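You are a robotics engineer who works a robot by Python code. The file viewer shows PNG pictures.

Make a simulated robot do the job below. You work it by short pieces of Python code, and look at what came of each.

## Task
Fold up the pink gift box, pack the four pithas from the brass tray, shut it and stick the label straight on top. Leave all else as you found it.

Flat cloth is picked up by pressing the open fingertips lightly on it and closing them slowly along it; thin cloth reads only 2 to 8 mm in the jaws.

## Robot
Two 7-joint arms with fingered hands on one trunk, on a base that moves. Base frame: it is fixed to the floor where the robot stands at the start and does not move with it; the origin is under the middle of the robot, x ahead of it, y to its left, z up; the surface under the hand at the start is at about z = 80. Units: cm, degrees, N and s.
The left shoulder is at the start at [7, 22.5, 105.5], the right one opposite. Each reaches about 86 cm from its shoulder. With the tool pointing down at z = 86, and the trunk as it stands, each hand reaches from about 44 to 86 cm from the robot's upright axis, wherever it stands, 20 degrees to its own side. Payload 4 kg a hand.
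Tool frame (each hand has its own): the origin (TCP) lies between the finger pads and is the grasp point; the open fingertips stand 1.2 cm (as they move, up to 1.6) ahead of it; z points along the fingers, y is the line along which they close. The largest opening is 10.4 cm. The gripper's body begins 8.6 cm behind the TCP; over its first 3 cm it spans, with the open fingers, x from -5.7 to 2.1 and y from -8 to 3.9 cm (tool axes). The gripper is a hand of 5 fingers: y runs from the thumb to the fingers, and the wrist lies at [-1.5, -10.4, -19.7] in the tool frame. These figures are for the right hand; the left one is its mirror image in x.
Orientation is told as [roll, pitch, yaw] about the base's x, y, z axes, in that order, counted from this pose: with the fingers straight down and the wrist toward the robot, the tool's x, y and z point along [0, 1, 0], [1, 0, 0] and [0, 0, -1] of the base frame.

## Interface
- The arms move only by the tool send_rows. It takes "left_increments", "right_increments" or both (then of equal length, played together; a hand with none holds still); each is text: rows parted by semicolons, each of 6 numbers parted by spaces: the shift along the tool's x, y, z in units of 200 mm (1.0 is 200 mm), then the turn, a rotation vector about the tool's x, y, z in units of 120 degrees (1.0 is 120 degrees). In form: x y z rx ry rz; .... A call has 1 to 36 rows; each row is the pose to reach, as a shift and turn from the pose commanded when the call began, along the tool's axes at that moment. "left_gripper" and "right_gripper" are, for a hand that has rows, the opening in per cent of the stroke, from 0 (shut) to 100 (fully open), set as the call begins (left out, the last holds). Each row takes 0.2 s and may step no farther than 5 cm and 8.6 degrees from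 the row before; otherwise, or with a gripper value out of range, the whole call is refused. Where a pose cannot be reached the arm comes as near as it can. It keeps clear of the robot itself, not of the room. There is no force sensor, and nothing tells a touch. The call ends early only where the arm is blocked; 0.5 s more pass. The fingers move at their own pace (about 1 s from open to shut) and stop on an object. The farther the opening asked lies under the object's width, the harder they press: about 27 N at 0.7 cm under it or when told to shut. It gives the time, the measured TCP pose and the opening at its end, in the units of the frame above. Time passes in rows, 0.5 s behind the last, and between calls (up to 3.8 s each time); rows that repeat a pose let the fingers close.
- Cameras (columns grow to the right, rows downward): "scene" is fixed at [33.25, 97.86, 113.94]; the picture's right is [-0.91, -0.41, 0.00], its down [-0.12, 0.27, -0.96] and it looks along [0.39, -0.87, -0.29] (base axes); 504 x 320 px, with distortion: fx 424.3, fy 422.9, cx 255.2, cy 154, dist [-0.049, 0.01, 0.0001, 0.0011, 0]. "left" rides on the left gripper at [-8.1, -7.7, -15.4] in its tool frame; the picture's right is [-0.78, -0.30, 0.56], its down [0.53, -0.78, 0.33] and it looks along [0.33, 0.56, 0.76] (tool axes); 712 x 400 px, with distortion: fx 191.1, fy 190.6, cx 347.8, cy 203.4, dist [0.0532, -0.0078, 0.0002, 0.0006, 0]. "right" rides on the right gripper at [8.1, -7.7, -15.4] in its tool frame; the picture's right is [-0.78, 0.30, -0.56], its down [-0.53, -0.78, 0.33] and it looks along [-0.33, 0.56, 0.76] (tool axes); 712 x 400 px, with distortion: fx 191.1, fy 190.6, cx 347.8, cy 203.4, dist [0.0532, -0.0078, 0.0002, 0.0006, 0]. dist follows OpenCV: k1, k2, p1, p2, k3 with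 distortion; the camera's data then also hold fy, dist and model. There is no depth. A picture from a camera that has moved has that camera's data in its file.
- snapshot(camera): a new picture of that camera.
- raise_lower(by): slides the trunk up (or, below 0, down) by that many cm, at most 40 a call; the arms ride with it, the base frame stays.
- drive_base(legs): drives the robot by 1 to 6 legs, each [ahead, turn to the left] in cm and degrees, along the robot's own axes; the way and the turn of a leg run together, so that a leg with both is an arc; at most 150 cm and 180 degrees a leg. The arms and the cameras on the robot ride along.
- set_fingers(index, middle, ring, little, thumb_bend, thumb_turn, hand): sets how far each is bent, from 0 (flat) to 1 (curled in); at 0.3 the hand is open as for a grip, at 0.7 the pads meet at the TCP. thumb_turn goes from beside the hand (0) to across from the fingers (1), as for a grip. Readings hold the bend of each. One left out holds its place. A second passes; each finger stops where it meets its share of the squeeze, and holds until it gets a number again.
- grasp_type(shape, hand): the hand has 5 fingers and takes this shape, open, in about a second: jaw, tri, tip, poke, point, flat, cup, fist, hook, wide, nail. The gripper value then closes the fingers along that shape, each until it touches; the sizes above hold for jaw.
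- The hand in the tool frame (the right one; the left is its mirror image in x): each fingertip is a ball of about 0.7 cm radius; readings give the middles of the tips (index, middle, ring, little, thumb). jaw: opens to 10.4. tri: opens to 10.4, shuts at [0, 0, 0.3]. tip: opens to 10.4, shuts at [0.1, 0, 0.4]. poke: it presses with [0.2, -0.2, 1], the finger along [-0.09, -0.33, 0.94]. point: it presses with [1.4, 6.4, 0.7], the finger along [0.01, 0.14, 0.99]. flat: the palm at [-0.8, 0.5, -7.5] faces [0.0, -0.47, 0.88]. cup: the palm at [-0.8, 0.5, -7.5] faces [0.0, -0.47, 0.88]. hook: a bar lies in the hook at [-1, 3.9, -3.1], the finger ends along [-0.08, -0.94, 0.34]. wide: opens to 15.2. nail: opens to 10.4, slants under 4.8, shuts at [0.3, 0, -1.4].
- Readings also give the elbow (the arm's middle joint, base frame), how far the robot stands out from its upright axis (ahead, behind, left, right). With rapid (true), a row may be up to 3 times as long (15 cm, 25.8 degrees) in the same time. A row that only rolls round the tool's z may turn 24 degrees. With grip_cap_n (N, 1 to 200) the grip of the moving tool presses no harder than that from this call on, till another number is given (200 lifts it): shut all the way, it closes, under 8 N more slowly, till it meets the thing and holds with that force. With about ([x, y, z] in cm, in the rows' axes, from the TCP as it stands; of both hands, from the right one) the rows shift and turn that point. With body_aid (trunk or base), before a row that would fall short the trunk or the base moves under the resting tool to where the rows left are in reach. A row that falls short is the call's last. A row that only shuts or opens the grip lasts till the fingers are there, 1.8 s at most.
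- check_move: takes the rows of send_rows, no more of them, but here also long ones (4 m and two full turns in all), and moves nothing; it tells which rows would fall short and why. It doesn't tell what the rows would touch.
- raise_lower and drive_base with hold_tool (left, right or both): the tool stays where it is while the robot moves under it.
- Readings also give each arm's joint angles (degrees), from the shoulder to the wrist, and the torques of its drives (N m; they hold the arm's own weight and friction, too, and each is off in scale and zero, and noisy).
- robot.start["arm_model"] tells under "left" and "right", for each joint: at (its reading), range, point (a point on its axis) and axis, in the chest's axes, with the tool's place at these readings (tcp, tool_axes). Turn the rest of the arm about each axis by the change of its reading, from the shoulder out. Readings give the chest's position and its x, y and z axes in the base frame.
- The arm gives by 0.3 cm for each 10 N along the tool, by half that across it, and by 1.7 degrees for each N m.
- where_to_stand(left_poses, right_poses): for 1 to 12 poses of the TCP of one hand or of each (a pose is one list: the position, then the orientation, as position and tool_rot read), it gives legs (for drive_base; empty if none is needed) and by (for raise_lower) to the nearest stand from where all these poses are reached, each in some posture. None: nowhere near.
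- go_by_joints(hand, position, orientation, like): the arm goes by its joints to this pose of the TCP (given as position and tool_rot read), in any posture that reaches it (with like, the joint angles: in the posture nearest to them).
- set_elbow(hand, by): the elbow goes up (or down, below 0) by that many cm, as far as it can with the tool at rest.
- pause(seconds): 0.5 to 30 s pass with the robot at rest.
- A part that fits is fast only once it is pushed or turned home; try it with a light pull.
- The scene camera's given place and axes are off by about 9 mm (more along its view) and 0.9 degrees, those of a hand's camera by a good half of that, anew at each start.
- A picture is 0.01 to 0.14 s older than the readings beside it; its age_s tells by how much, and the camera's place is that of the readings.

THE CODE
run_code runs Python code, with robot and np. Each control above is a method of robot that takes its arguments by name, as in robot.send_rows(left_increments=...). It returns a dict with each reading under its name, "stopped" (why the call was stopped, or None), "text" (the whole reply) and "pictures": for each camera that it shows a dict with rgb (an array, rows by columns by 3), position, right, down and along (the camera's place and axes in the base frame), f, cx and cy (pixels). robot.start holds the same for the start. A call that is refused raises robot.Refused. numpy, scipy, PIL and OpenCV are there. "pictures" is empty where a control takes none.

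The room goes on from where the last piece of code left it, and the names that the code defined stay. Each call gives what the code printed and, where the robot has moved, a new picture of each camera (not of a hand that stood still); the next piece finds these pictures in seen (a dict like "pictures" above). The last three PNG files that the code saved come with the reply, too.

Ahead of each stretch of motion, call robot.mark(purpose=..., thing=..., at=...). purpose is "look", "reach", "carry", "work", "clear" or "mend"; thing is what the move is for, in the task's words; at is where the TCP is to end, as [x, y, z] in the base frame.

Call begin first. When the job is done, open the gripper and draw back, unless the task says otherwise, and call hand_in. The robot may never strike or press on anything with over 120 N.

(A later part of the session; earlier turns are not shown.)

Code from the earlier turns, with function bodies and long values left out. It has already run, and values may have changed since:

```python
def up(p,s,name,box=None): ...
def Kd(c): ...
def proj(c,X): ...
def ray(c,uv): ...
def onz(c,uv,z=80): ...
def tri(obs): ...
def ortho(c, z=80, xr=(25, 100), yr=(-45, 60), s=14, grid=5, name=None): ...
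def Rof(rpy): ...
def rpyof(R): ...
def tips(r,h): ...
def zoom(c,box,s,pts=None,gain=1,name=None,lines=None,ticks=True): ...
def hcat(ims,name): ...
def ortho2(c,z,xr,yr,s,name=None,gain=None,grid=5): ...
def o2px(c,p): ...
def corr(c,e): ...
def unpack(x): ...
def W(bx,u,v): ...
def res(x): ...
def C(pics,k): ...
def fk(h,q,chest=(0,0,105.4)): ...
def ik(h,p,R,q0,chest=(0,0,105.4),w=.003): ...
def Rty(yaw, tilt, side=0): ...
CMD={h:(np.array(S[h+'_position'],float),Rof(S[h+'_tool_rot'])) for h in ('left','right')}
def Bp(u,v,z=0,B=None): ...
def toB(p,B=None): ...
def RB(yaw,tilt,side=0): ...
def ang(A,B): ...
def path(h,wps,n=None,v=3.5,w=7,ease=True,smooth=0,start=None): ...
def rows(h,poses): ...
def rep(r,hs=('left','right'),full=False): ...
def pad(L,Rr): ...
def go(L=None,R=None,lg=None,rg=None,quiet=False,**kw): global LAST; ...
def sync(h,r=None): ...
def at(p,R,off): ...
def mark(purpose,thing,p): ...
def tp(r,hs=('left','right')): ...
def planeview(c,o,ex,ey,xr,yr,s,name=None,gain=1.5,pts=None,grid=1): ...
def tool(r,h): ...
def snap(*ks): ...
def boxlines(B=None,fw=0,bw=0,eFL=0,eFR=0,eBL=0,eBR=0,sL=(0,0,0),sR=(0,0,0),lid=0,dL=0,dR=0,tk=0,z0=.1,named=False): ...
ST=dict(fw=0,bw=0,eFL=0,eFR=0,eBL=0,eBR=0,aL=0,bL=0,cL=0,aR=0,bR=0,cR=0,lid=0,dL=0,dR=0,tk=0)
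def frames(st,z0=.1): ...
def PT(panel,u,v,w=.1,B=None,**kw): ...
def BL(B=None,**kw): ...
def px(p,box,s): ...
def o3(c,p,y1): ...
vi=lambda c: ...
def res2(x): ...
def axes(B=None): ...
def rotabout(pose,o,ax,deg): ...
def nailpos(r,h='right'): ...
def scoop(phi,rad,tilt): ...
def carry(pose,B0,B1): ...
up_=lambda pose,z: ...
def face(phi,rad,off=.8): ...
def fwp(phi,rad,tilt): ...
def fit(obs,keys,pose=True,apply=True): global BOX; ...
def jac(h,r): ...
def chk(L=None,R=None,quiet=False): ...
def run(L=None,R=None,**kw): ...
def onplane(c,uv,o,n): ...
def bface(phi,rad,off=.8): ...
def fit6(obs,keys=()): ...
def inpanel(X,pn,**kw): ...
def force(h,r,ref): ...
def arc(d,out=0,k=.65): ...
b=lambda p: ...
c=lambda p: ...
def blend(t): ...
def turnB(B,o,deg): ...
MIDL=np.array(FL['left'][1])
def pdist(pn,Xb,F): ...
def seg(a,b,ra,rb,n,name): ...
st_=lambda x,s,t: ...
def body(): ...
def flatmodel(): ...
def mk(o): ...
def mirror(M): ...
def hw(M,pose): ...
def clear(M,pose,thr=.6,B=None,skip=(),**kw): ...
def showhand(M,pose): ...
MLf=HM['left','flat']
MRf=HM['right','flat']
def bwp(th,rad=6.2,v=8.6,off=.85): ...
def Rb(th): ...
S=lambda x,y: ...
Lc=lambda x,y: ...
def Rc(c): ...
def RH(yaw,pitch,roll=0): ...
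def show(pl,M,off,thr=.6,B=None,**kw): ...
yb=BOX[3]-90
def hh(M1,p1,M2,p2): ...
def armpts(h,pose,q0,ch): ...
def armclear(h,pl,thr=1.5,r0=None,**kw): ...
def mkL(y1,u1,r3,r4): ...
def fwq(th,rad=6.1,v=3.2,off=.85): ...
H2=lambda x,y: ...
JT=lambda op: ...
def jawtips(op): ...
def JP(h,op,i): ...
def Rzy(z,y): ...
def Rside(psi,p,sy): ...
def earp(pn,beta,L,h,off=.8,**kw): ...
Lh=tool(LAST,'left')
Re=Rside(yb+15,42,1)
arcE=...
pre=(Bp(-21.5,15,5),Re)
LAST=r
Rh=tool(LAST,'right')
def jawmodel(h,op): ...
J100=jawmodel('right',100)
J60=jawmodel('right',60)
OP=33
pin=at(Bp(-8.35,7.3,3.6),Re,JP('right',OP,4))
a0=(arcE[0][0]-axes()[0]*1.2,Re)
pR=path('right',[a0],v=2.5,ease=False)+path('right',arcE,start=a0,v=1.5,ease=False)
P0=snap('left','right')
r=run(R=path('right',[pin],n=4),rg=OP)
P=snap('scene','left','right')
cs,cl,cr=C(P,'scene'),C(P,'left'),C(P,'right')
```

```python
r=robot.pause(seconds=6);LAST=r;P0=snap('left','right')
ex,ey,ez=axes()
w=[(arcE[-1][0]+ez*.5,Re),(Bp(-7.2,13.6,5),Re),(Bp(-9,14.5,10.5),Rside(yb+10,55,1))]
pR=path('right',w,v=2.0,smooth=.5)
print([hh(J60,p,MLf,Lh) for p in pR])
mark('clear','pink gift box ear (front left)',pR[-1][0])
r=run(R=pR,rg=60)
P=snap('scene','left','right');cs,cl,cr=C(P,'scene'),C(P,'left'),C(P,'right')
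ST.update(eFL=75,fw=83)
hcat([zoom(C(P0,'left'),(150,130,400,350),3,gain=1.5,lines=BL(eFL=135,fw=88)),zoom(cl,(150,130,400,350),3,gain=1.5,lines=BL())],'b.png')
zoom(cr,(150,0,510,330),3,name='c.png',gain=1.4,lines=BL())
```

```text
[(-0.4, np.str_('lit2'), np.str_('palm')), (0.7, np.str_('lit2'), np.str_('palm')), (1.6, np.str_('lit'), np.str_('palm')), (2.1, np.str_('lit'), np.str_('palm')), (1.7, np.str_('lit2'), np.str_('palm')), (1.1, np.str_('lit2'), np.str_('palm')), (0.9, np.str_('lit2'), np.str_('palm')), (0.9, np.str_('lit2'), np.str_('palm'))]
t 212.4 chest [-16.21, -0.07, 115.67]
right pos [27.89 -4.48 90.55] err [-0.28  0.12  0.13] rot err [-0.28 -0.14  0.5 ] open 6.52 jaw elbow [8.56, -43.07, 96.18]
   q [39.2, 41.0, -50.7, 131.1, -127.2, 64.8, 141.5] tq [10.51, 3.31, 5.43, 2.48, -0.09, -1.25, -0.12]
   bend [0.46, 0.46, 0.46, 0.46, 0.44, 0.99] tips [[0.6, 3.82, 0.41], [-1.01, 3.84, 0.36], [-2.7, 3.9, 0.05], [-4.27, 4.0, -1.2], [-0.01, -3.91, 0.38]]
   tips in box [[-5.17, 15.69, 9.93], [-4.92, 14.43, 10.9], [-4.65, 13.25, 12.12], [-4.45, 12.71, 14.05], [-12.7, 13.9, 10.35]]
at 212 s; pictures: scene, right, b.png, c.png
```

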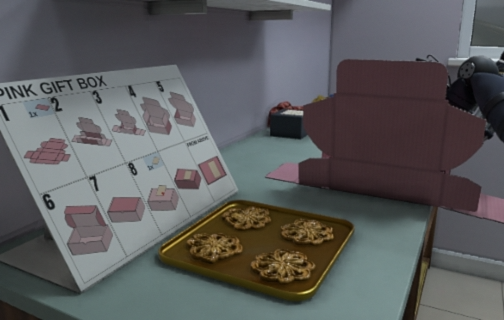

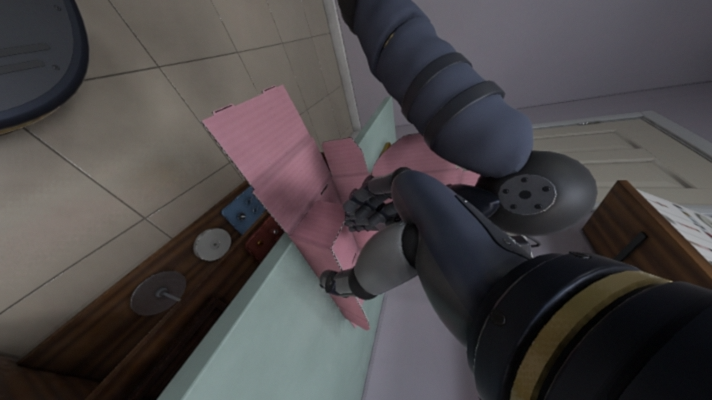

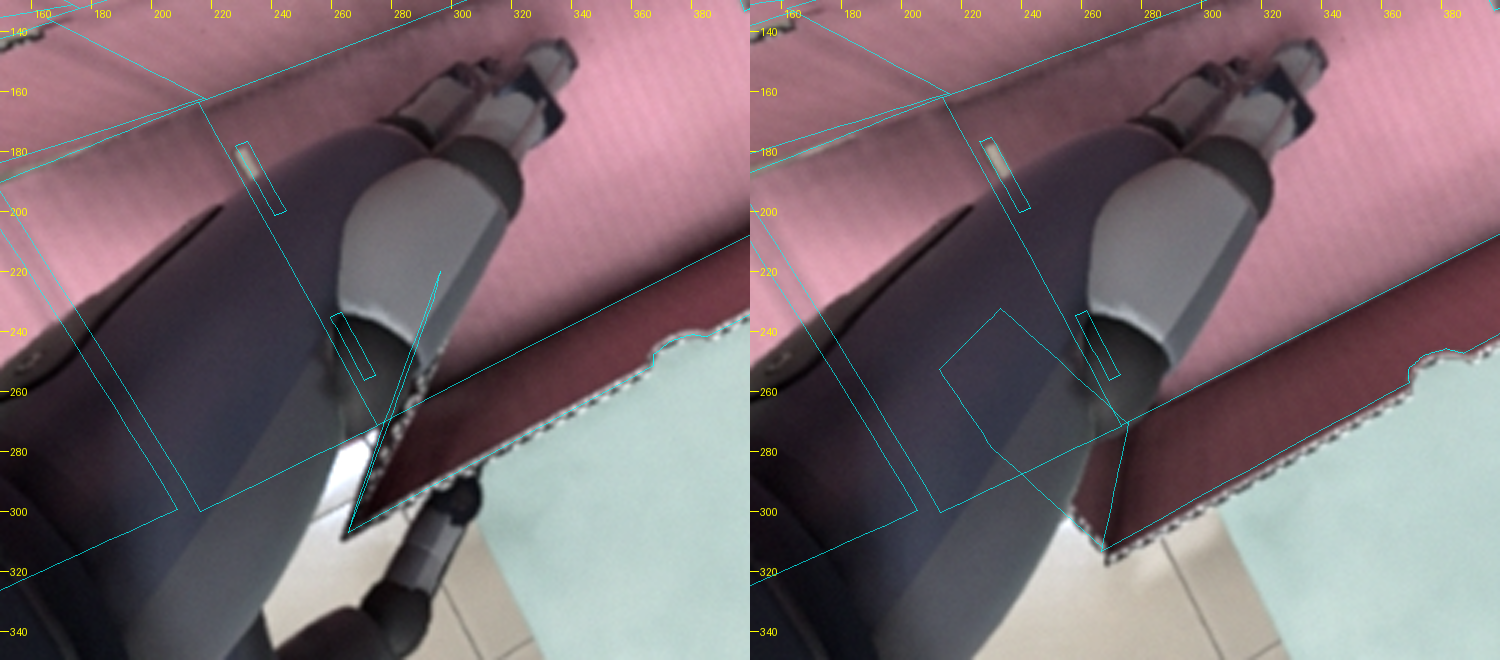

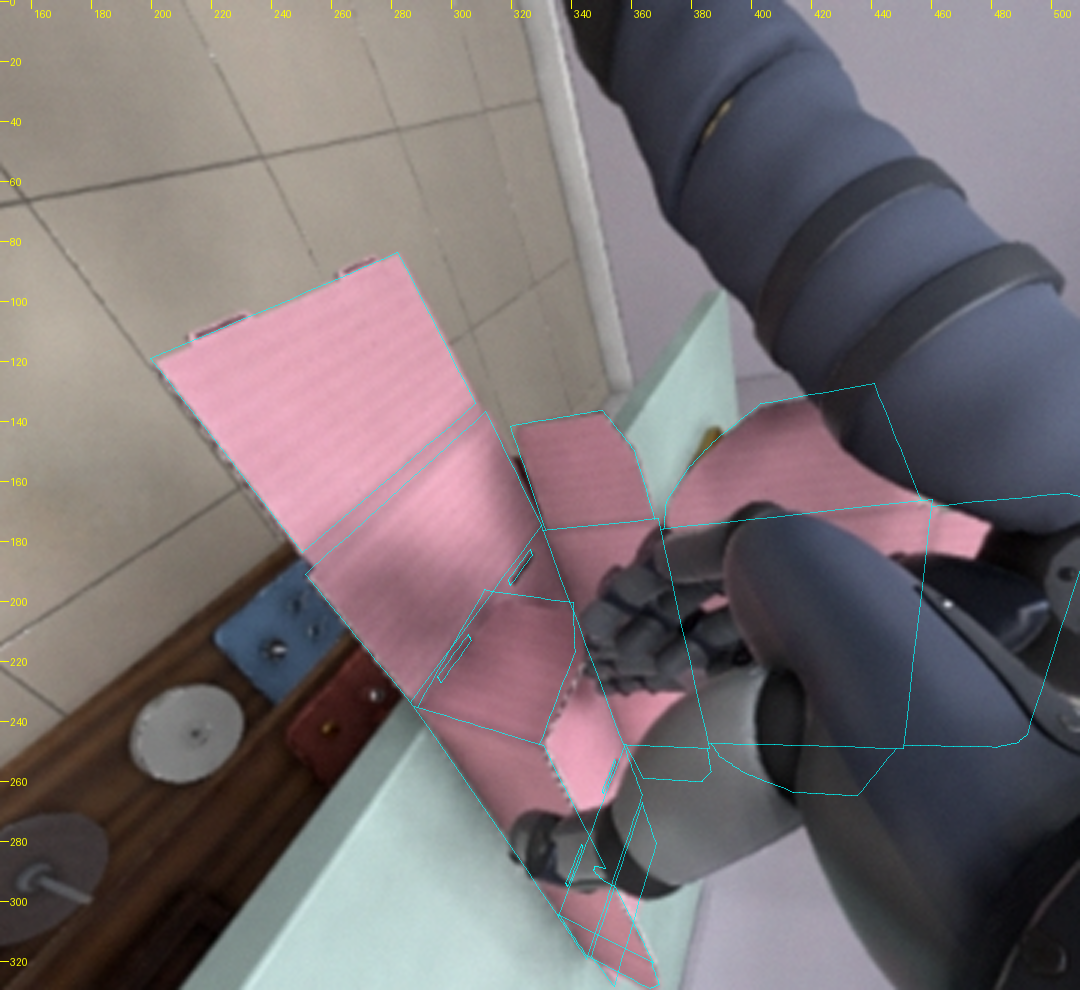

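```python
ST.update(eFL=80,fw=81)
def tip_z(pose,h,op): return toB(pose[0]+(jawtips(op)*([1,1,1] if h=='right' else [-1,1,1]))@pose[1].T)
Rh_=RB(0,-10)
for u in (-6.6,-6.2,-5.8):
    p=at(Bp(u+5.8,-4.6,.85),Rh_,JP('right',100,1));print(np.round(toB(p[0]),1),clear(J100,p,.8,fw=89),np.round(p[0]+p[1]@[-1.5,-10.4,-19.7],1))
holdR=at(Bp(-0.5,-4.6,.85),Rh_,JP('right',100,1))
OPB=34;JL=jawmodel('left',OPB);TL=JP('left',OPB,4)
def Rl_(psi): return Rside(yb+psi,20,1)
ws=[((9.6,16.6,4.8),-42),((7.6,16.5,4.8),-40),((5.6,15.9,4.8),-36),((4.1,14.6,4.8),-31),((3.45,12.8,4.8),-26),((3.4,10.5,4.8),-22),((3.4,8.2,4.8),-21)]
arcB=[at(Bp(*p),Rl_(s),TL) for p,s in ws]
for p,b_,bw_ in zip(arcB,(-3,15,35,57,80,115,138),(82,85,88,89,89,90,90)): print(b_,clear(JL,p,.6,eBL=b_,bw=bw_),np.round(p[0]+p[1]@[1.5,-10.4,-19.7],1))
preL=at(Bp(11.5,19,5),Rl_(-48),JP('left',100,4))
w=[up_(CMD['left'],2.2),at(Bp(3.4,8,4),RH(yb+6,50,-88),MIDL),at(Bp(3.4,15,4.5),RH(yb-8,34,-80),MIDL),at(Bp(4.5,19.8,5),RH(yb-16,24,-78),MIDL),at(Bp(11,20,5),RH(yb-10,18,-80),MIDL),preL]
pL=path('left',w,smooth=.7)
rs=(CMD['right'][0]-ex*2.5,CMD['right'][1]);overR=up_(holdR,10.5)
pR=path('right',[rs],n=3)+[rs]*5+path('right',[(Bp(-9,6,12),Rside(yb+4,72,1)),overR],start=rs,smooth=1)
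print(len(pL),len(pR),chk(pL,pR))
a,b=pad(pL,pR)
for x,y in zip(a,b): print(np.round(toB(x[0]+x[1]@MIDL),1),clear(MLf,x,.7),clear(J60,y,.7),hh(MLf,x,J60,y))
print(clear(jawmodel('left',100),preL,1.5))
```

```text
[-6.5 -3.5  2.3] {'idx-base+': 0.1, 'ring-base+': 0.4, 'mid-base+': -0.0, 'th2-fw-': 0.2, 'idx-table': 0.2, 'ring-table': 0.5, 'mid-table': 0.1} [ 47.5  -9.7 103.4]
[-6.1 -3.5  2.3] {'idx-base+': 0.1, 'ring-base+': 0.4, 'mid-base+': -0.0, 'th2-fw-': 0.0, 'idx-table': 0.2, 'ring-table': 0.5, 'mid-table': 0.1} [ 47.5  -9.3 103.4]
[-5.7 -3.5  2.3] {'idx-base+': 0.1, 'ring-base+': 0.4, 'mid-base+': -0.0, 'th2-fw-': -0.3, 'th-fw-': 0.7, 'idx-table': 0.2, 'ring-table': 0.5, 'mid-table': 0.1} [ 47.5  -8.9 103.4]
-3 {'th-eBL-': 0.6} [ 7.5 22.  90.1]
15 {'th-eBL-': 0.5} [ 7.3 19.4 90.1]
35 {'th-eBL-': 0.4} [ 7.4 16.  90.1]
57 {'idx-bw-': 0.2, 'idx-eBL-': 0.2, 'th-eBL-': 0.2} [ 8.2 12.7 90.1]
80 {'idx-bw-': -0.3, 'ring-bw-': 0.5, 'mid-bw-': -0.0, 'idx-eBL+': 0.4, 'ring-eBL-': 0.5, 'th-eBL-': 0.0, 'mid-eBL+': 0.1} [ 9.7 10.2 90.1]
115 {'idx-bw-': -0.1, 'ring-bw-': 0.5, 'mid-bw-': 0.1, 'th-eBL-': 0.1} [11.8  8.6 90.1]
138 {'idx-bw-': -0.1, 'ring-bw-': 0.6, 'mid-bw-': 0.1, 'th-eBL-': 0.0, 'th2-dL+': 0.3} [14.1  8.1 90.1]
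18 rows: left hand would fall short: row 8, 9, 10, 11, 12, 13 (row 8: joint 4 at its end (1 is at the shoulder); short by 0.6 cm and 1.0 degrees; another posture of the arm reaches the last pose; with body_aid the robot looks for a place from which the rows are in reach)
18 16 False
[2.4 2.5 1.1] {'ring-base+': 0.1, 'mid-base+': 0.2, 'ring-table': 0.3, 'mid-table': 0.4} {} (1.6, np.str_('palm'), np.str_('lit2'))
[2.7 4.  2.4] {} {} (2.9, np.str_('palm'), np.str_('lit2'))
[3.1 6.1 3.2] {} {} (4.0, np.str_('th3'), np.str_('lit2'))
[3.4 8.1 3.8] {} {} (4.8, np.str_('th3'), np.str_('lit2'))
[3.6 9.8 4. ] {} {} (5.9, np.str_('th3'), np.str_('ring2'))
[ 3.6 11.6  4.1] {} {} (6.8, np.str_('th2'), np.str_('ring2'))
[ 3.5 13.4  4.3] {} {} (7.3, np.str_('th'), np.str_('mid2'))
[ 3.6 15.4  4.5] {} {} (7.8, np.str_('th'), np.str_('idx2'))
[ 4.  17.6  4.7] {} {} (9.0, np.str_('th'), np.str_('idx2'))
[ 5.1 19.2  5. ] {} {} (12.5, np.str_('idx'), np.str_('idx2'))
[ 8.5 19.9  5. ] {} {} (16.7, np.str_('idx'), np.str_('idx2'))
[11.8 19.   5. ] {} {} (19.9, np.str_('idx'), np.str_('idx2'))
[14.3 17.   5. ] {} {} (21.7, np.str_('idx'), np.str_('idx2'))
[16.7 14.8  4.9] {} {} (23.2, np.str_('idx'), np.str_('idx2'))
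[19.2 12.6  4.9] {} {} (24.5, np.str_('idx'), np.str_('idx2'))
[21.6 10.4  4.9] {} {} (25.5, np.str_('idx'), np.str_('idx2'))
[23.3  8.8  4.8] {} {} (25.8, np.str_('th'), np.str_('idx2'))
[24.2  8.   4.8] {} {} (25.9, np.str_('th'), np.str_('idx2'))
{}
at 212 s; pictures: scene
```

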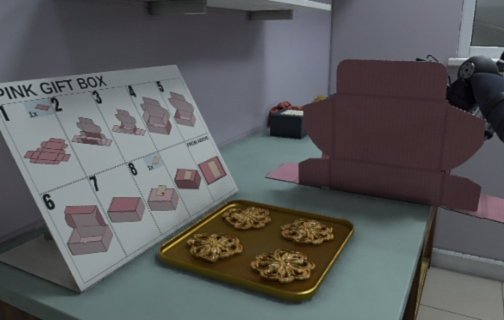

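```python
holdR=at(Bp(-0.4,-4.6,.85),Rh_,JP('right',100,1));overR=up_(holdR,9.5)
w=[up_(CMD['left'],2.2),at(Bp(3.4,7,3.8),RH(yb+6,47,-88),MIDL),at(Bp(3.4,12,5),RH(yb-6,27,-85),MIDL),at(Bp(4.0,17.5,5.6),RH(yb-14,12,-85),MIDL)]
pL=path('left',w,smooth=.7)
pR=path('right',[rs],n=3)+[rs]*2+path('right',[(Bp(-9,6,11.5),Rside(yb+4,72,1)),overR],start=rs,smooth=1)
print(len(pL),len(pR),chk(pL,pR))
a,b=pad(pL,pR)
for x,y in zip(a,b): print(np.round(toB(x[0]+x[1]@MIDL),1),clear(MLf,x,.7),clear(J60,y,.7),hh(MLf,x,J60,y))
JL100=jawmodel('left',100);e=pL[-1];print(clear(JL100,e,1.5),np.round(tip_z(e,'left',100),1))
p2=path('left',[at(Bp(6,23.5,5.2),Rl_(-56),TL),at(Bp(10,20.3,5),Rl_(-48),TL)]+arcB,start=e,v=2.5,smooth=.4);print(chk(L=pL+p2))
```

```text
13 rows: every row is in reach
11 13 True
[2.4 2.5 1.1] {'ring-base+': 0.1, 'mid-base+': 0.3, 'ring-table': 0.3, 'mid-table': 0.4} {} (1.6, np.str_('palm'), np.str_('lit2'))
[2.7 3.7 2.3] {} {} (2.8, np.str_('palm'), np.str_('lit2'))
[3.1 5.3 3. ] {} {} (3.9, np.str_('th3'), np.str_('lit2'))
[3.4 6.9 3.7] {} {} (4.4, np.str_('th3'), np.str_('lit2'))
[3.5 8.2 4. ] {} {} (5.7, np.str_('th3'), np.str_('ring2'))
[3.5 9.6 4.3] {} {} (6.5, np.str_('th2'), np.str_('mid2'))
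[ 3.5 11.1  4.7] {} {} (6.7, np.str_('th'), np.str_('idx2'))
[ 3.5 12.8  5.1] {} {} (8.4, np.str_('th'), np.str_('idx2'))
[ 3.8 15.   5.3] {} {} (11.9, np.str_('idx'), np.str_('idx'))
[ 3.9 16.7  5.5] {} {} (15.2, np.str_('idx'), np.str_('idx2'))
[ 4.  17.5  5.6] {} {} (18.2, np.str_('mid'), np.str_('idx'))
[ 4.  17.5  5.6] {} {} (19.8, np.str_('mid'), np.str_('idx'))
[ 4.  17.5  5.6] {} {} (20.6, np.str_('mid'), np.str_('idx'))
{} [[-0.1 20.6  7.2]
 [ 0.  20.9  5.5]
 [ 0.7 21.3  3.9]
 [ 2.4 22.6  2.9]
 [-4.9 31.5  7.9]]
26 rows: every row is in reach
True
at 212 s; pictures: scene
```

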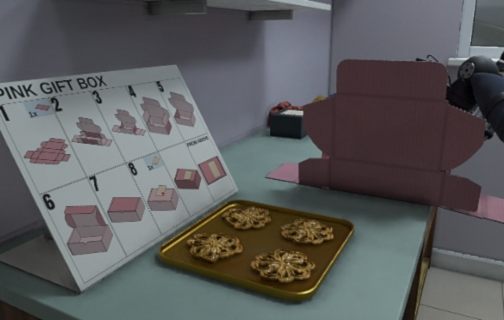

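```python
mark('reach','pink gift box (change hands on the base)',pR[-1][0])
r=run(L=pL,R=pR)
r=robot.grasp_type(shape='jaw',hand='left');LAST=r;rep(r,['left'])
P=snap('scene','left','right');cs,cl,cr=C(P,'scene'),C(P,'left'),C(P,'right')
zoom(cl,(0,0,712,400),2,name='b.png',gain=1.3,lines=BL())
zoom(cr,(0,0,712,400),2,name='c.png',gain=1.3,lines=BL())
```

```text
t 216.1 chest [-15.79, -0.06, 115.51]
left pos [16.55  2.72 87.23] err [-0.19  0.16  0.03] rot err [-0.12  0.06  0.42] open 9.57 flat elbow [-13.7, 44.84, 91.92]
   q [-14.5, 45.2, -54.0, 138.2, -54.1, -38.2, 157.3] tq [0.84, 2.82, 1.59, 7.54, -0.79, 0.38, 0.04]
   bend [0.0, 0.0, 0.0, 0.0, 0.7, 0.0] tips [[-1.27, 9.62, -2.42], [1.13, 10.59, -1.89], [3.31, 9.76, -2.39], [5.41, 7.62, -3.63], [-4.0, 5.78, -4.69]]
   tips in box [[4.0, 18.48, 7.98], [4.25, 17.83, 5.44], [4.64, 19.16, 3.5], [5.12, 21.96, 1.93], [4.03, 22.34, 11.51]]
right pos [46.15 -2.33 91.76] err [-0.12  0.06  0.07] rot err [-0.1   0.   -0.05] open 6.52 jaw elbow [22.5, -26.56, 105.95]
   q [71.2, 10.0, -54.8, 58.5, -103.2, 87.2, 132.4] tq [17.65, 0.36, 5.6, 2.84, 0.63, -0.49, -0.13]
   bend [0.46, 0.46, 0.46, 0.46, 0.44, 0.99] tips [[0.6, 3.82, 0.41], [-1.01, 3.84, 0.36], [-2.7, 3.9, 0.05], [-4.27, 4.0, -1.2], [-0.01, -3.91, 0.38]]
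   tips in box [[-2.39, -2.79, 10.77], [-2.37, -4.4, 10.81], [-2.25, -6.09, 11.11], [-1.94, -7.66, 12.32], [-10.0, -3.39, 12.15]]
t 217.0 chest [-15.78, -0.06, 115.51]
left pos [16.58  2.71 87.22] err [-0.16  0.15  0.02] rot err [-0.12  0.06  0.42] open 9.77 jaw elbow [-13.67, 44.84, 91.54]
   q [-14.5, 45.2, -54.0, 138.2, -54.1, -38.2, 157.3] tq [0.4, 3.3, 1.37, 7.62, -0.74, 0.43, 0.13]
   bend [0.3, 0.29, 0.28, 0.22, 0.32, 0.91] tips [[-0.53, 5.97, 0.18], [1.06, 6.1, 0.42], [2.74, 6.31, -0.1], [4.44, 6.21, -2.28], [-0.79, -5.25, 0.45]]
   tips in box [[0.2, 20.82, 7.14], [0.26, 20.89, 5.53], [1.04, 21.21, 3.97], [3.17, 22.48, 2.75], [-4.85, 30.74, 8.55]]
at 217 s; pictures: scene, right, left, b.png, c.png
```

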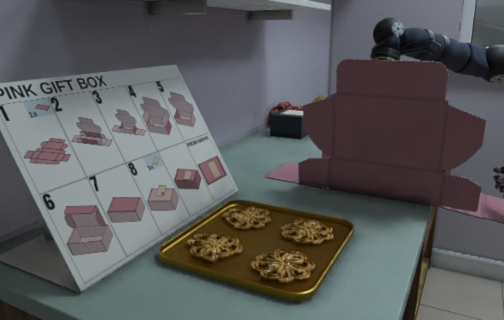

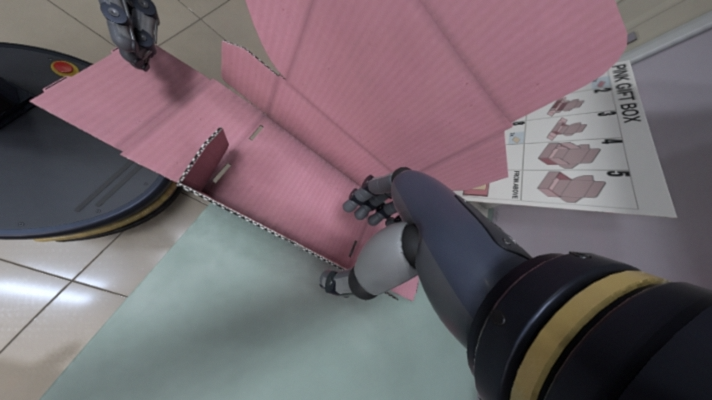

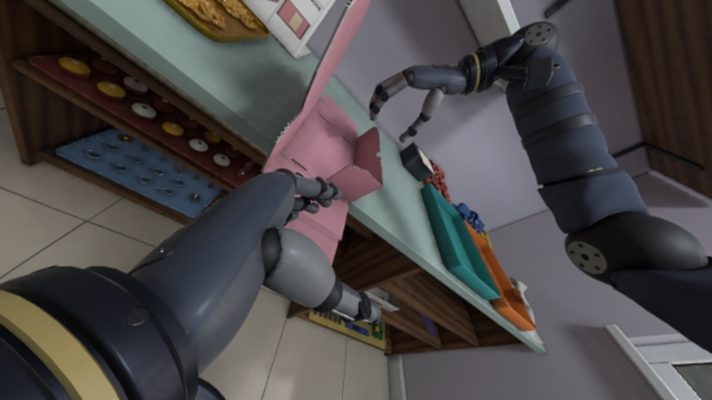

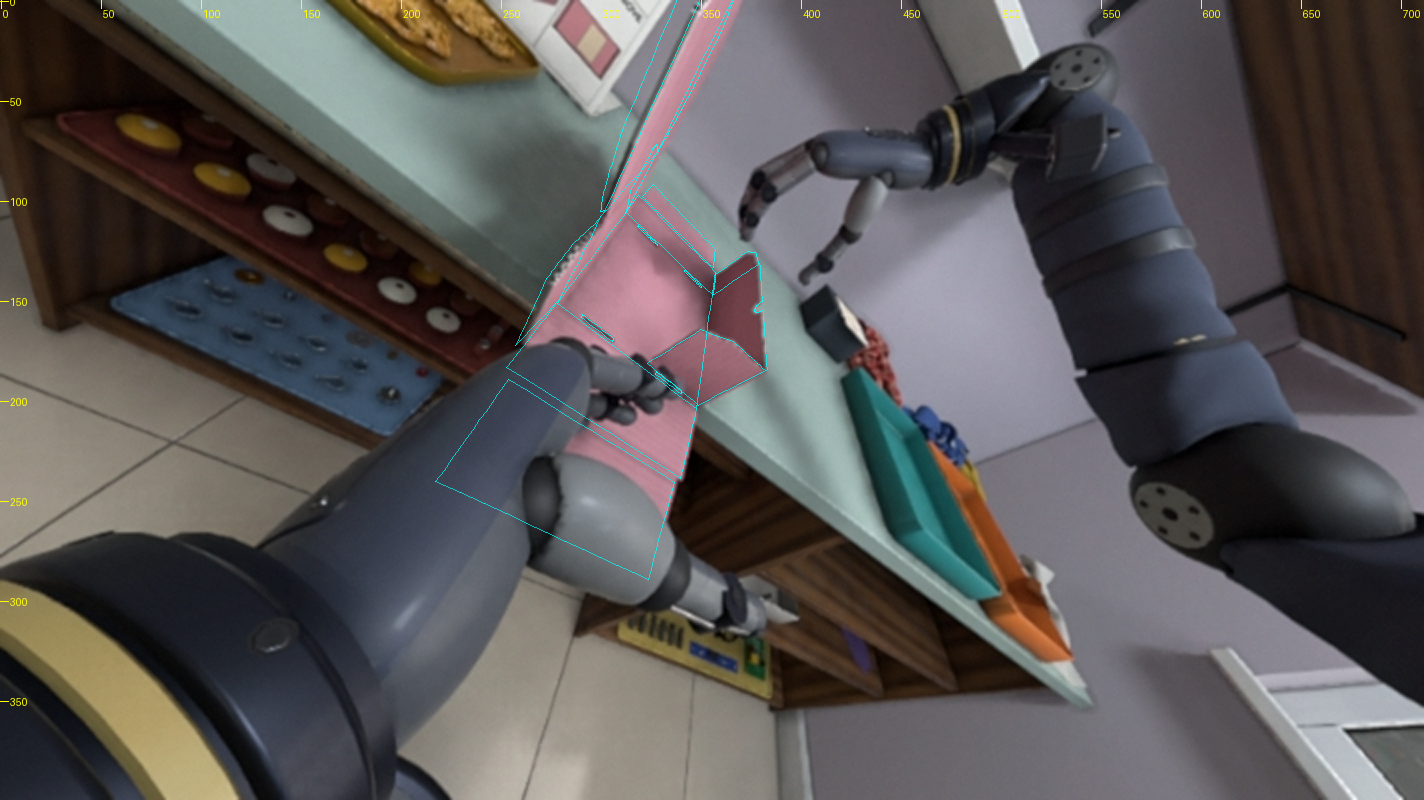

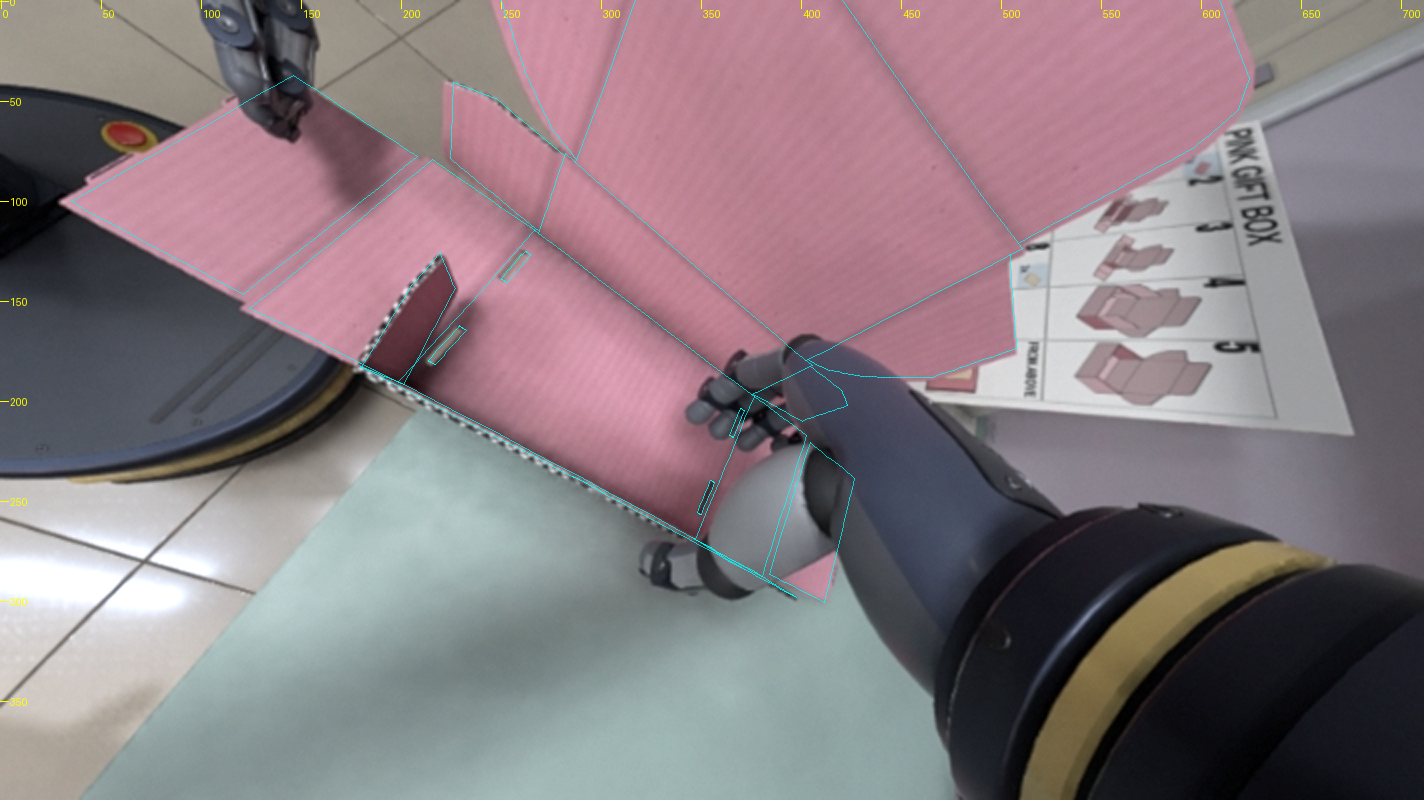

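```python
holdR=at(Bp(-1.5,-4.6,.85),Rh_,JP('right',100,1))
print(clear(J100,holdR,.8,fw=81))
pR=path('right',[up_(holdR,6),up_(holdR,.4)],v=2.2)+[up_(holdR,-.5),up_(holdR,-1.1),up_(holdR,-1.3)]
pL=path('left',[at(Bp(2,26,6),Rl_(-62),TL),at(Bp(8.5,21.5,5),Rl_(-50),TL),arcB[0]],v=2.6,smooth=.6)
for p in pL: print(np.round(toB(p[0]+p[1]@TL),1),clear(JL,p,1.0),clear(JL100,p,.5))
zoom(cl,(350,40,520,160),6,name='a.png',gain=1.5,pts=showhand(J60,tool(LAST,'right')))
print(chk(pL,pR))
```

```text
{'idx-base+': 0.1, 'ring-base+': 0.4, 'mid-base+': -0.0, 'th2-fw-': 0.1, 'idx-table': 0.2, 'ring-table': 0.5, 'mid-table': 0.1}
[-2.4 27.9  7.2] {} {}
[-0.2 26.9  6.6] {} {}
[ 2.  25.9  6. ] {} {'ring-eBL+': 0.5}
[ 4.1 24.6  5.7] {} {'idx-eBL+': -0.6, 'mid-eBL-': -0.3}
[ 6.1 23.2  5.4] {'idx-eBL-': 0.1, 'mid-eBL-': 0.7} {}
[ 8.  21.7  5.1] {} {}
[ 9.  19.4  4.9] {'th-eBL-': 0.8} {}
[ 9.4 17.5  4.8] {'th-eBL-': 0.4} {}
[ 9.6 16.6  4.8] {'th-eBL-': 0.6} {}
9 rows: every row is in reach
True
at 218 s; pictures: scene, left, a.png
```

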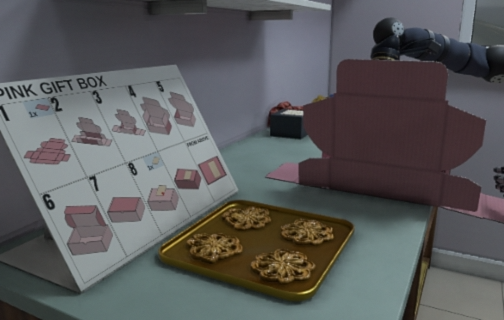

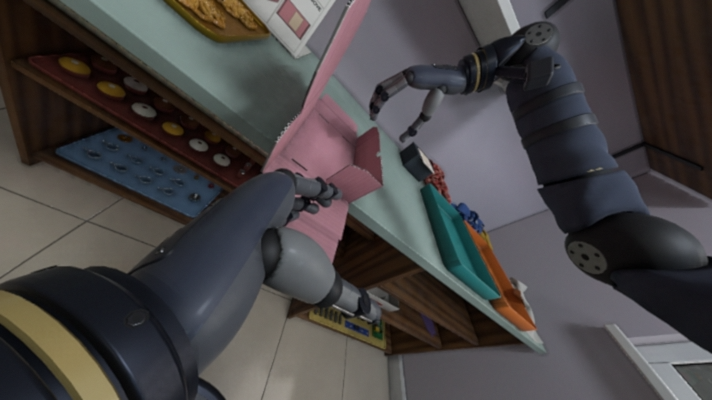

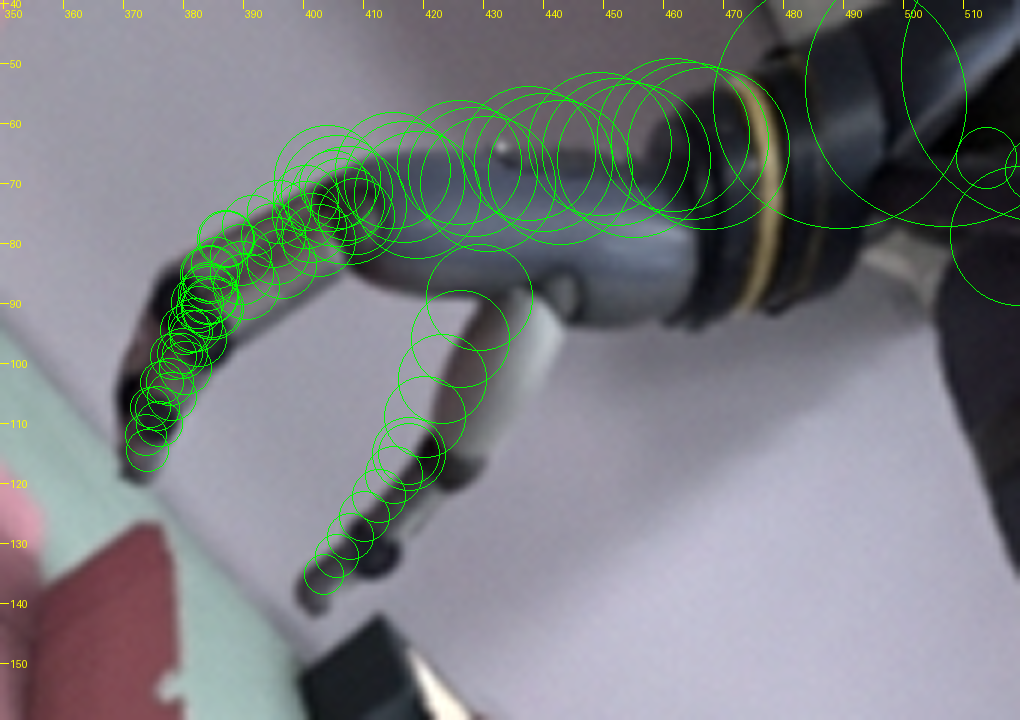

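```python
def body():
    o=[]
    for x in (-.6,1.8,4.1): o+=seg(st_(x,-2.8,-7.7),st_(x*.6+.6,-11,-7.2),1.6,2.1,6,'palm')
    o+=seg(st_(1.2,-14,-7.5),st_(1.5,-20.5,-8.5),3.4,4.0,3,'wrist')+seg((-8.1,-7.7,-15.4),(-8.9,-9,-17.2),1.6,2.2,2,'cam')+seg((-8,-9.3,-17.2),(-2,-9,-17),.8,.8,4,'cam')
    return o
def handmodel(h,T):
    o=[(n,-x,y,z,r) for n,x,y,z,r in body()]
    for nm,t,x in zip(('idx','mid','ring','lit'),T[:4],(0.9,-1.0,-2.8,-4.5)):
        m=np.array([x,2.6,-7.4]);d=t-m;nrm=np.array([0,d[2],-d[1]]);nrm/=np.linalg.norm(nrm);pip=m+d*.52+nrm*1.9
        o+=seg(t,pip,.7,.9,6,nm)+seg(pip,m,.95,1.1,5,nm+'2')
    t=T[4];b=np.array([0.4,-2.4,-8.7]);d=t-b;nrm=np.array([0,-d[2],d[1]]);nrm/=np.linalg.norm(nrm);m=b+d*.48+nrm*.9
    o+=seg(t,m,.7,.9,7,'th')+seg(m,b,1.1,1.4,5,'th2')
    M=mk(o);return M if h=='right' else mirror(M)
def jawmodel(h,op): return handmodel(h,jawtips(op))
J100=jawmodel('right',100);J60=jawmodel('right',60);JL=jawmodel('left',OPB);JL100=jawmodel('left',100)
zoom(cl,(350,40,520,160),6,name='a.png',gain=1.5,pts=showhand(J60,tool(LAST,'right')))
holdR=at(Bp(-1.0,-4.6,.85),Rh_,JP('right',100,1));print(clear(J100,holdR,.8,fw=81))
pR=path('right',[up_(holdR,6),up_(holdR,.4)],v=2.2)+[up_(holdR,-.5),up_(holdR,-1.1),up_(holdR,-1.3)]
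b0=at(Bp(10.0,16.8,4.8),Rl_(-42),TL)
pL=path('left',[at(Bp(2,28,6),Rl_(-62),TL),at(Bp(8,24,5),Rl_(-52),TL),at(Bp(10.4,20,4.9),Rl_(-46),TL),b0],v=2.6,smooth=.6)
for p in pL: print(np.round(toB(p[0]+p[1]@TL),1),clear(JL,p,1.0),clear(JL100,p,.5))
for p,b_,bw_ in zip(arcB,(-3,15,35,57,80,115,138),(82,85,88,89,89,90,90)): print(b_,clear(JL,p,.4,eBL=b_,bw=bw_))
mark('reach','pink gift box ear (back left)',pL[-1][0])
r=run(L=pL,R=pR,lg=OPB,rg=100)
P=snap('scene','left','right');cs,cl,cr=C(P,'scene'),C(P,'left'),C(P,'right')
zoom(cl,(100,0,612,400),2,name='b.png',gain=1.3,lines=BL())
zoom(cr,(0,0,712,400),2,name='c.png',gain=1.3,lines=BL())
```

```text
{'idx-base+': 0.1, 'ring-base+': 0.4, 'mid-base+': -0.0, 'th2-fw-': 0.7, 'idx-table': 0.2, 'ring-table': 0.5, 'mid-table': 0.1}
[-2.4 28.3  7.2] {} {}
[-0.1 28.1  6.6] {} {}
[ 2.2 27.7  6. ] {} {}
[ 4.2 26.5  5.6] {} {'idx-eBL+': 0.4}
[ 6.2 25.2  5.3] {} {}
[ 8.  23.8  5. ] {} {}
[ 9.3 21.8  4.9] {} {}
[10.2 19.5  4.9] {} {}
[10.1 17.7  4.8] {} {}
[10.  16.8  4.8] {} {}
-3 {}
15 {}
35 {'th-eBL-': 0.4}
57 {'idx-bw-': 0.2, 'idx-eBL-': 0.2, 'th-eBL-': 0.2}
80 {'idx-bw-': -0.3, 'mid-bw-': -0.0, 'idx-eBL+': 0.4, 'th-eBL-': 0.0, 'mid-eBL+': 0.1}
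115 {'idx-bw-': -0.1, 'mid-bw-': 0.1, 'th-eBL-': 0.1}
138 {'idx-bw-': -0.1, 'mid-bw-': 0.1, 'th-eBL-': 0.0}
t 220.8 chest [-16.07, -0.09, 115.53]
left pos [28.16 16.66 84.72] err [-0.03  0.19 -0.09] rot err [-0.07 -0.35 -0.  ] open 3.61 jaw elbow [-14.27, 44.52, 91.43]
   q [-17.3, 43.8, -30.1, 130.9, -41.3, -43.3, 149.6] tq [2.36, 5.32, 3.25, 6.86, -0.77, 0.39, 0.16]
   bend [0.56, 0.57, 0.56, 0.57, 0.56, 1.0] tips [[-0.5, 2.46, 0.39], [1.1, 2.48, 0.35], [2.68, 2.49, 0.05], [4.26, 2.75, -1.22], [-0.08, -2.55, 0.35]]
   tips in box [[13.7, 13.22, 5.15], [14.11, 13.62, 3.66], [14.67, 14.21, 2.27], [16.03, 15.31, 1.21], [10.13, 16.74, 4.75]]
right pos [46.   -2.82 82.17] err [-0.24  0.17  1.28] rot err [ 2.47 -0.88  0.17] open 10.29 jaw elbow [20.98, -26.76, 101.27]
   q [62.8, 10.3, -56.3, 54.7, -104.5, 77.2, 124.7] tq [8.1, 0.28, -2.26, -1.12, -1.28, 0.04, -0.25]
   bend [0.31, 0.31, 0.3, 0.3, 0.3, 0.97] tips [[0.59, 5.73, 0.29], [-1.02, 5.7, 0.45], [-2.84, 5.98, -0.02], [-4.27, 5.62, -1.89], [0.0, -5.87, 0.21]]
   tips in box [[-0.94, -2.66, 1.21], [-0.98, -4.27, 1.07], [-0.64, -6.08, 1.53], [-0.75, -7.49, 3.45], [-12.43, -3.26, 2.81]]
at 221 s; pictures: scene, right, left, a.png, b.png, c.png
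```

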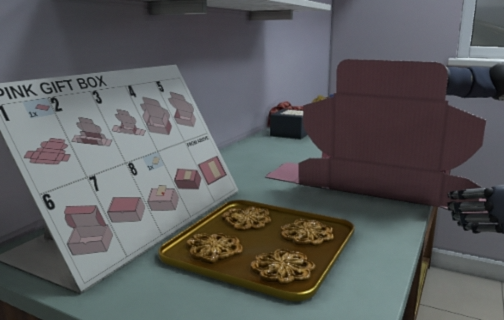

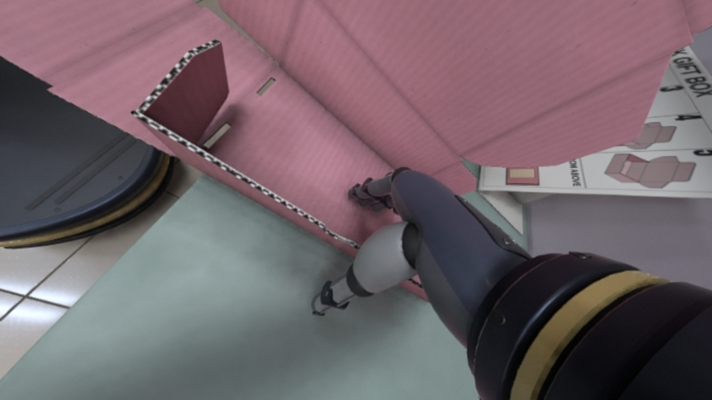

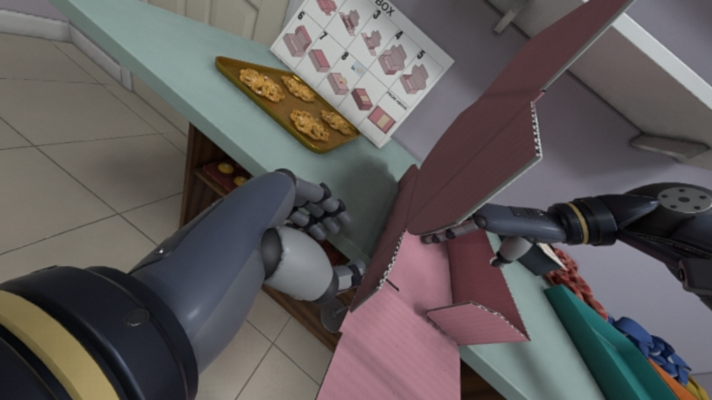

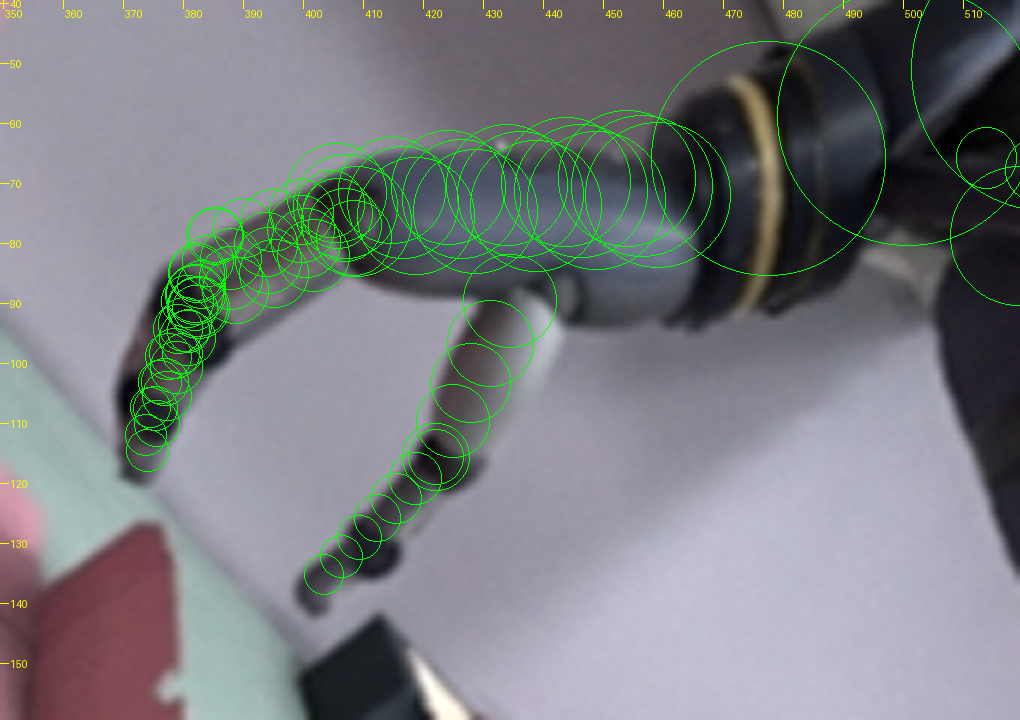

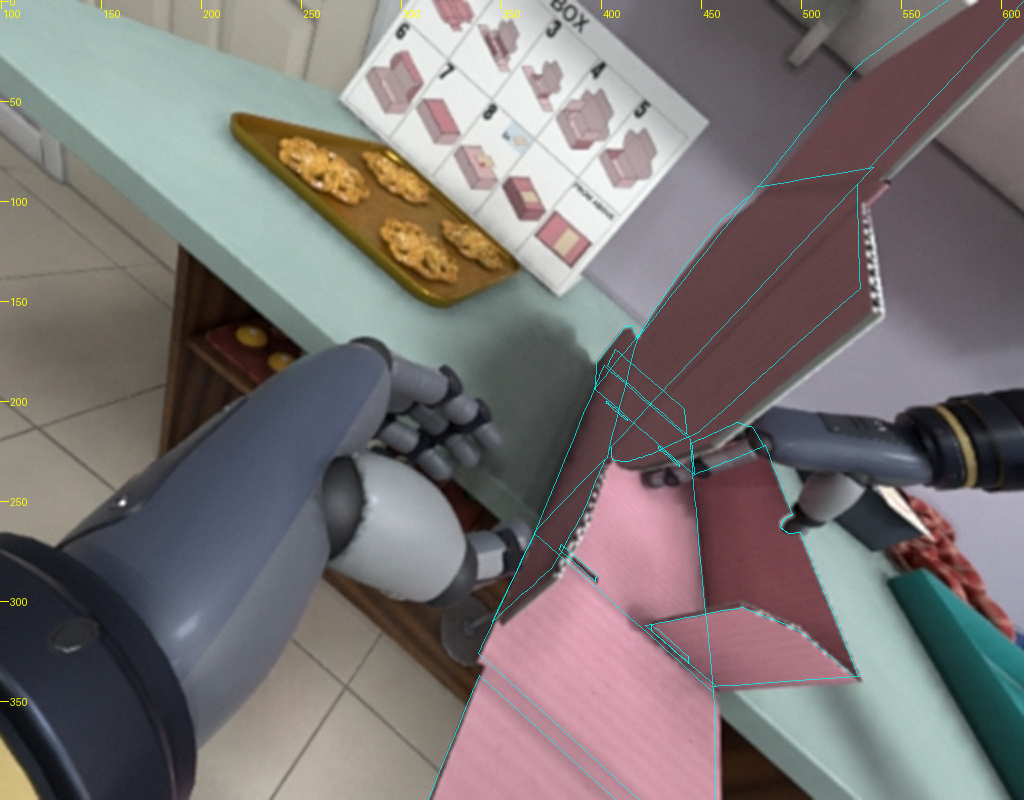

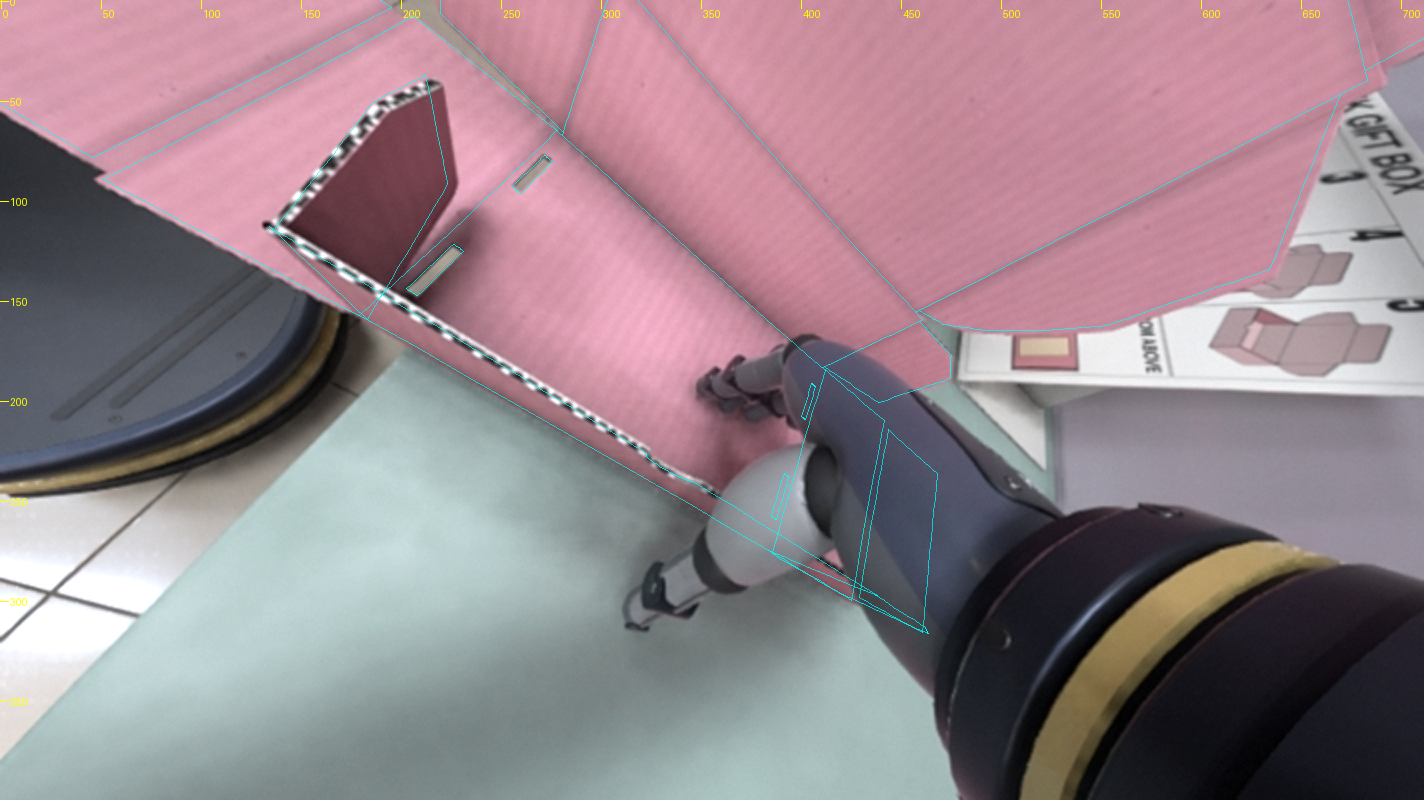

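```python
arcB2=[up_(p,.15) for p in arcB[1:]]
pL=path('left',arcB2,v=1.4,smooth=.3)
mark('work','pink gift box ear (back left, fold in)',pL[-1][0])
r=run(L=pL)
r=robot.pause(seconds=6);LAST=r
P=snap('scene','left','right');cs,cl,cr=C(P,'scene'),C(P,'left'),C(P,'right')
ST.update(eBL=137,bw=89,lid=2)
zoom(cl,(200,60,612,400),3,name='b.png',gain=1.3,lines=BL())
zoom(cr,(100,0,500,250),3,name='c.png',gain=1.3,lines=BL())
```

```text
t 223.5 chest [-16.1, -0.13, 115.57]
left pos [35.61 10.09 85.  ] err [-0.11  0.08  0.04] rot err [-0.27  0.12  0.1 ] open 3.61 jaw elbow [-8.73, 27.96, 82.69]
   q [-2.8, 11.6, -37.9, 116.9, -54.2, -64.7, 139.1] tq [5.22, -1.86, 0.86, 7.29, -0.92, 0.56, 0.15]
   bend [0.56, 0.57, 0.56, 0.57, 0.56, 1.0] tips [[-0.5, 2.46, 0.39], [1.1, 2.48, 0.35], [2.68, 2.49, 0.05], [4.26, 2.75, -1.22], [0.02, -2.55, 0.2]]
   tips in box [[8.04, 6.19, 5.4], [8.27, 6.73, 3.91], [8.57, 7.49, 2.53], [9.45, 9.01, 1.48], [3.51, 8.36, 5.01]]
at 230 s; pictures: scene, left, b.png, c.png
```

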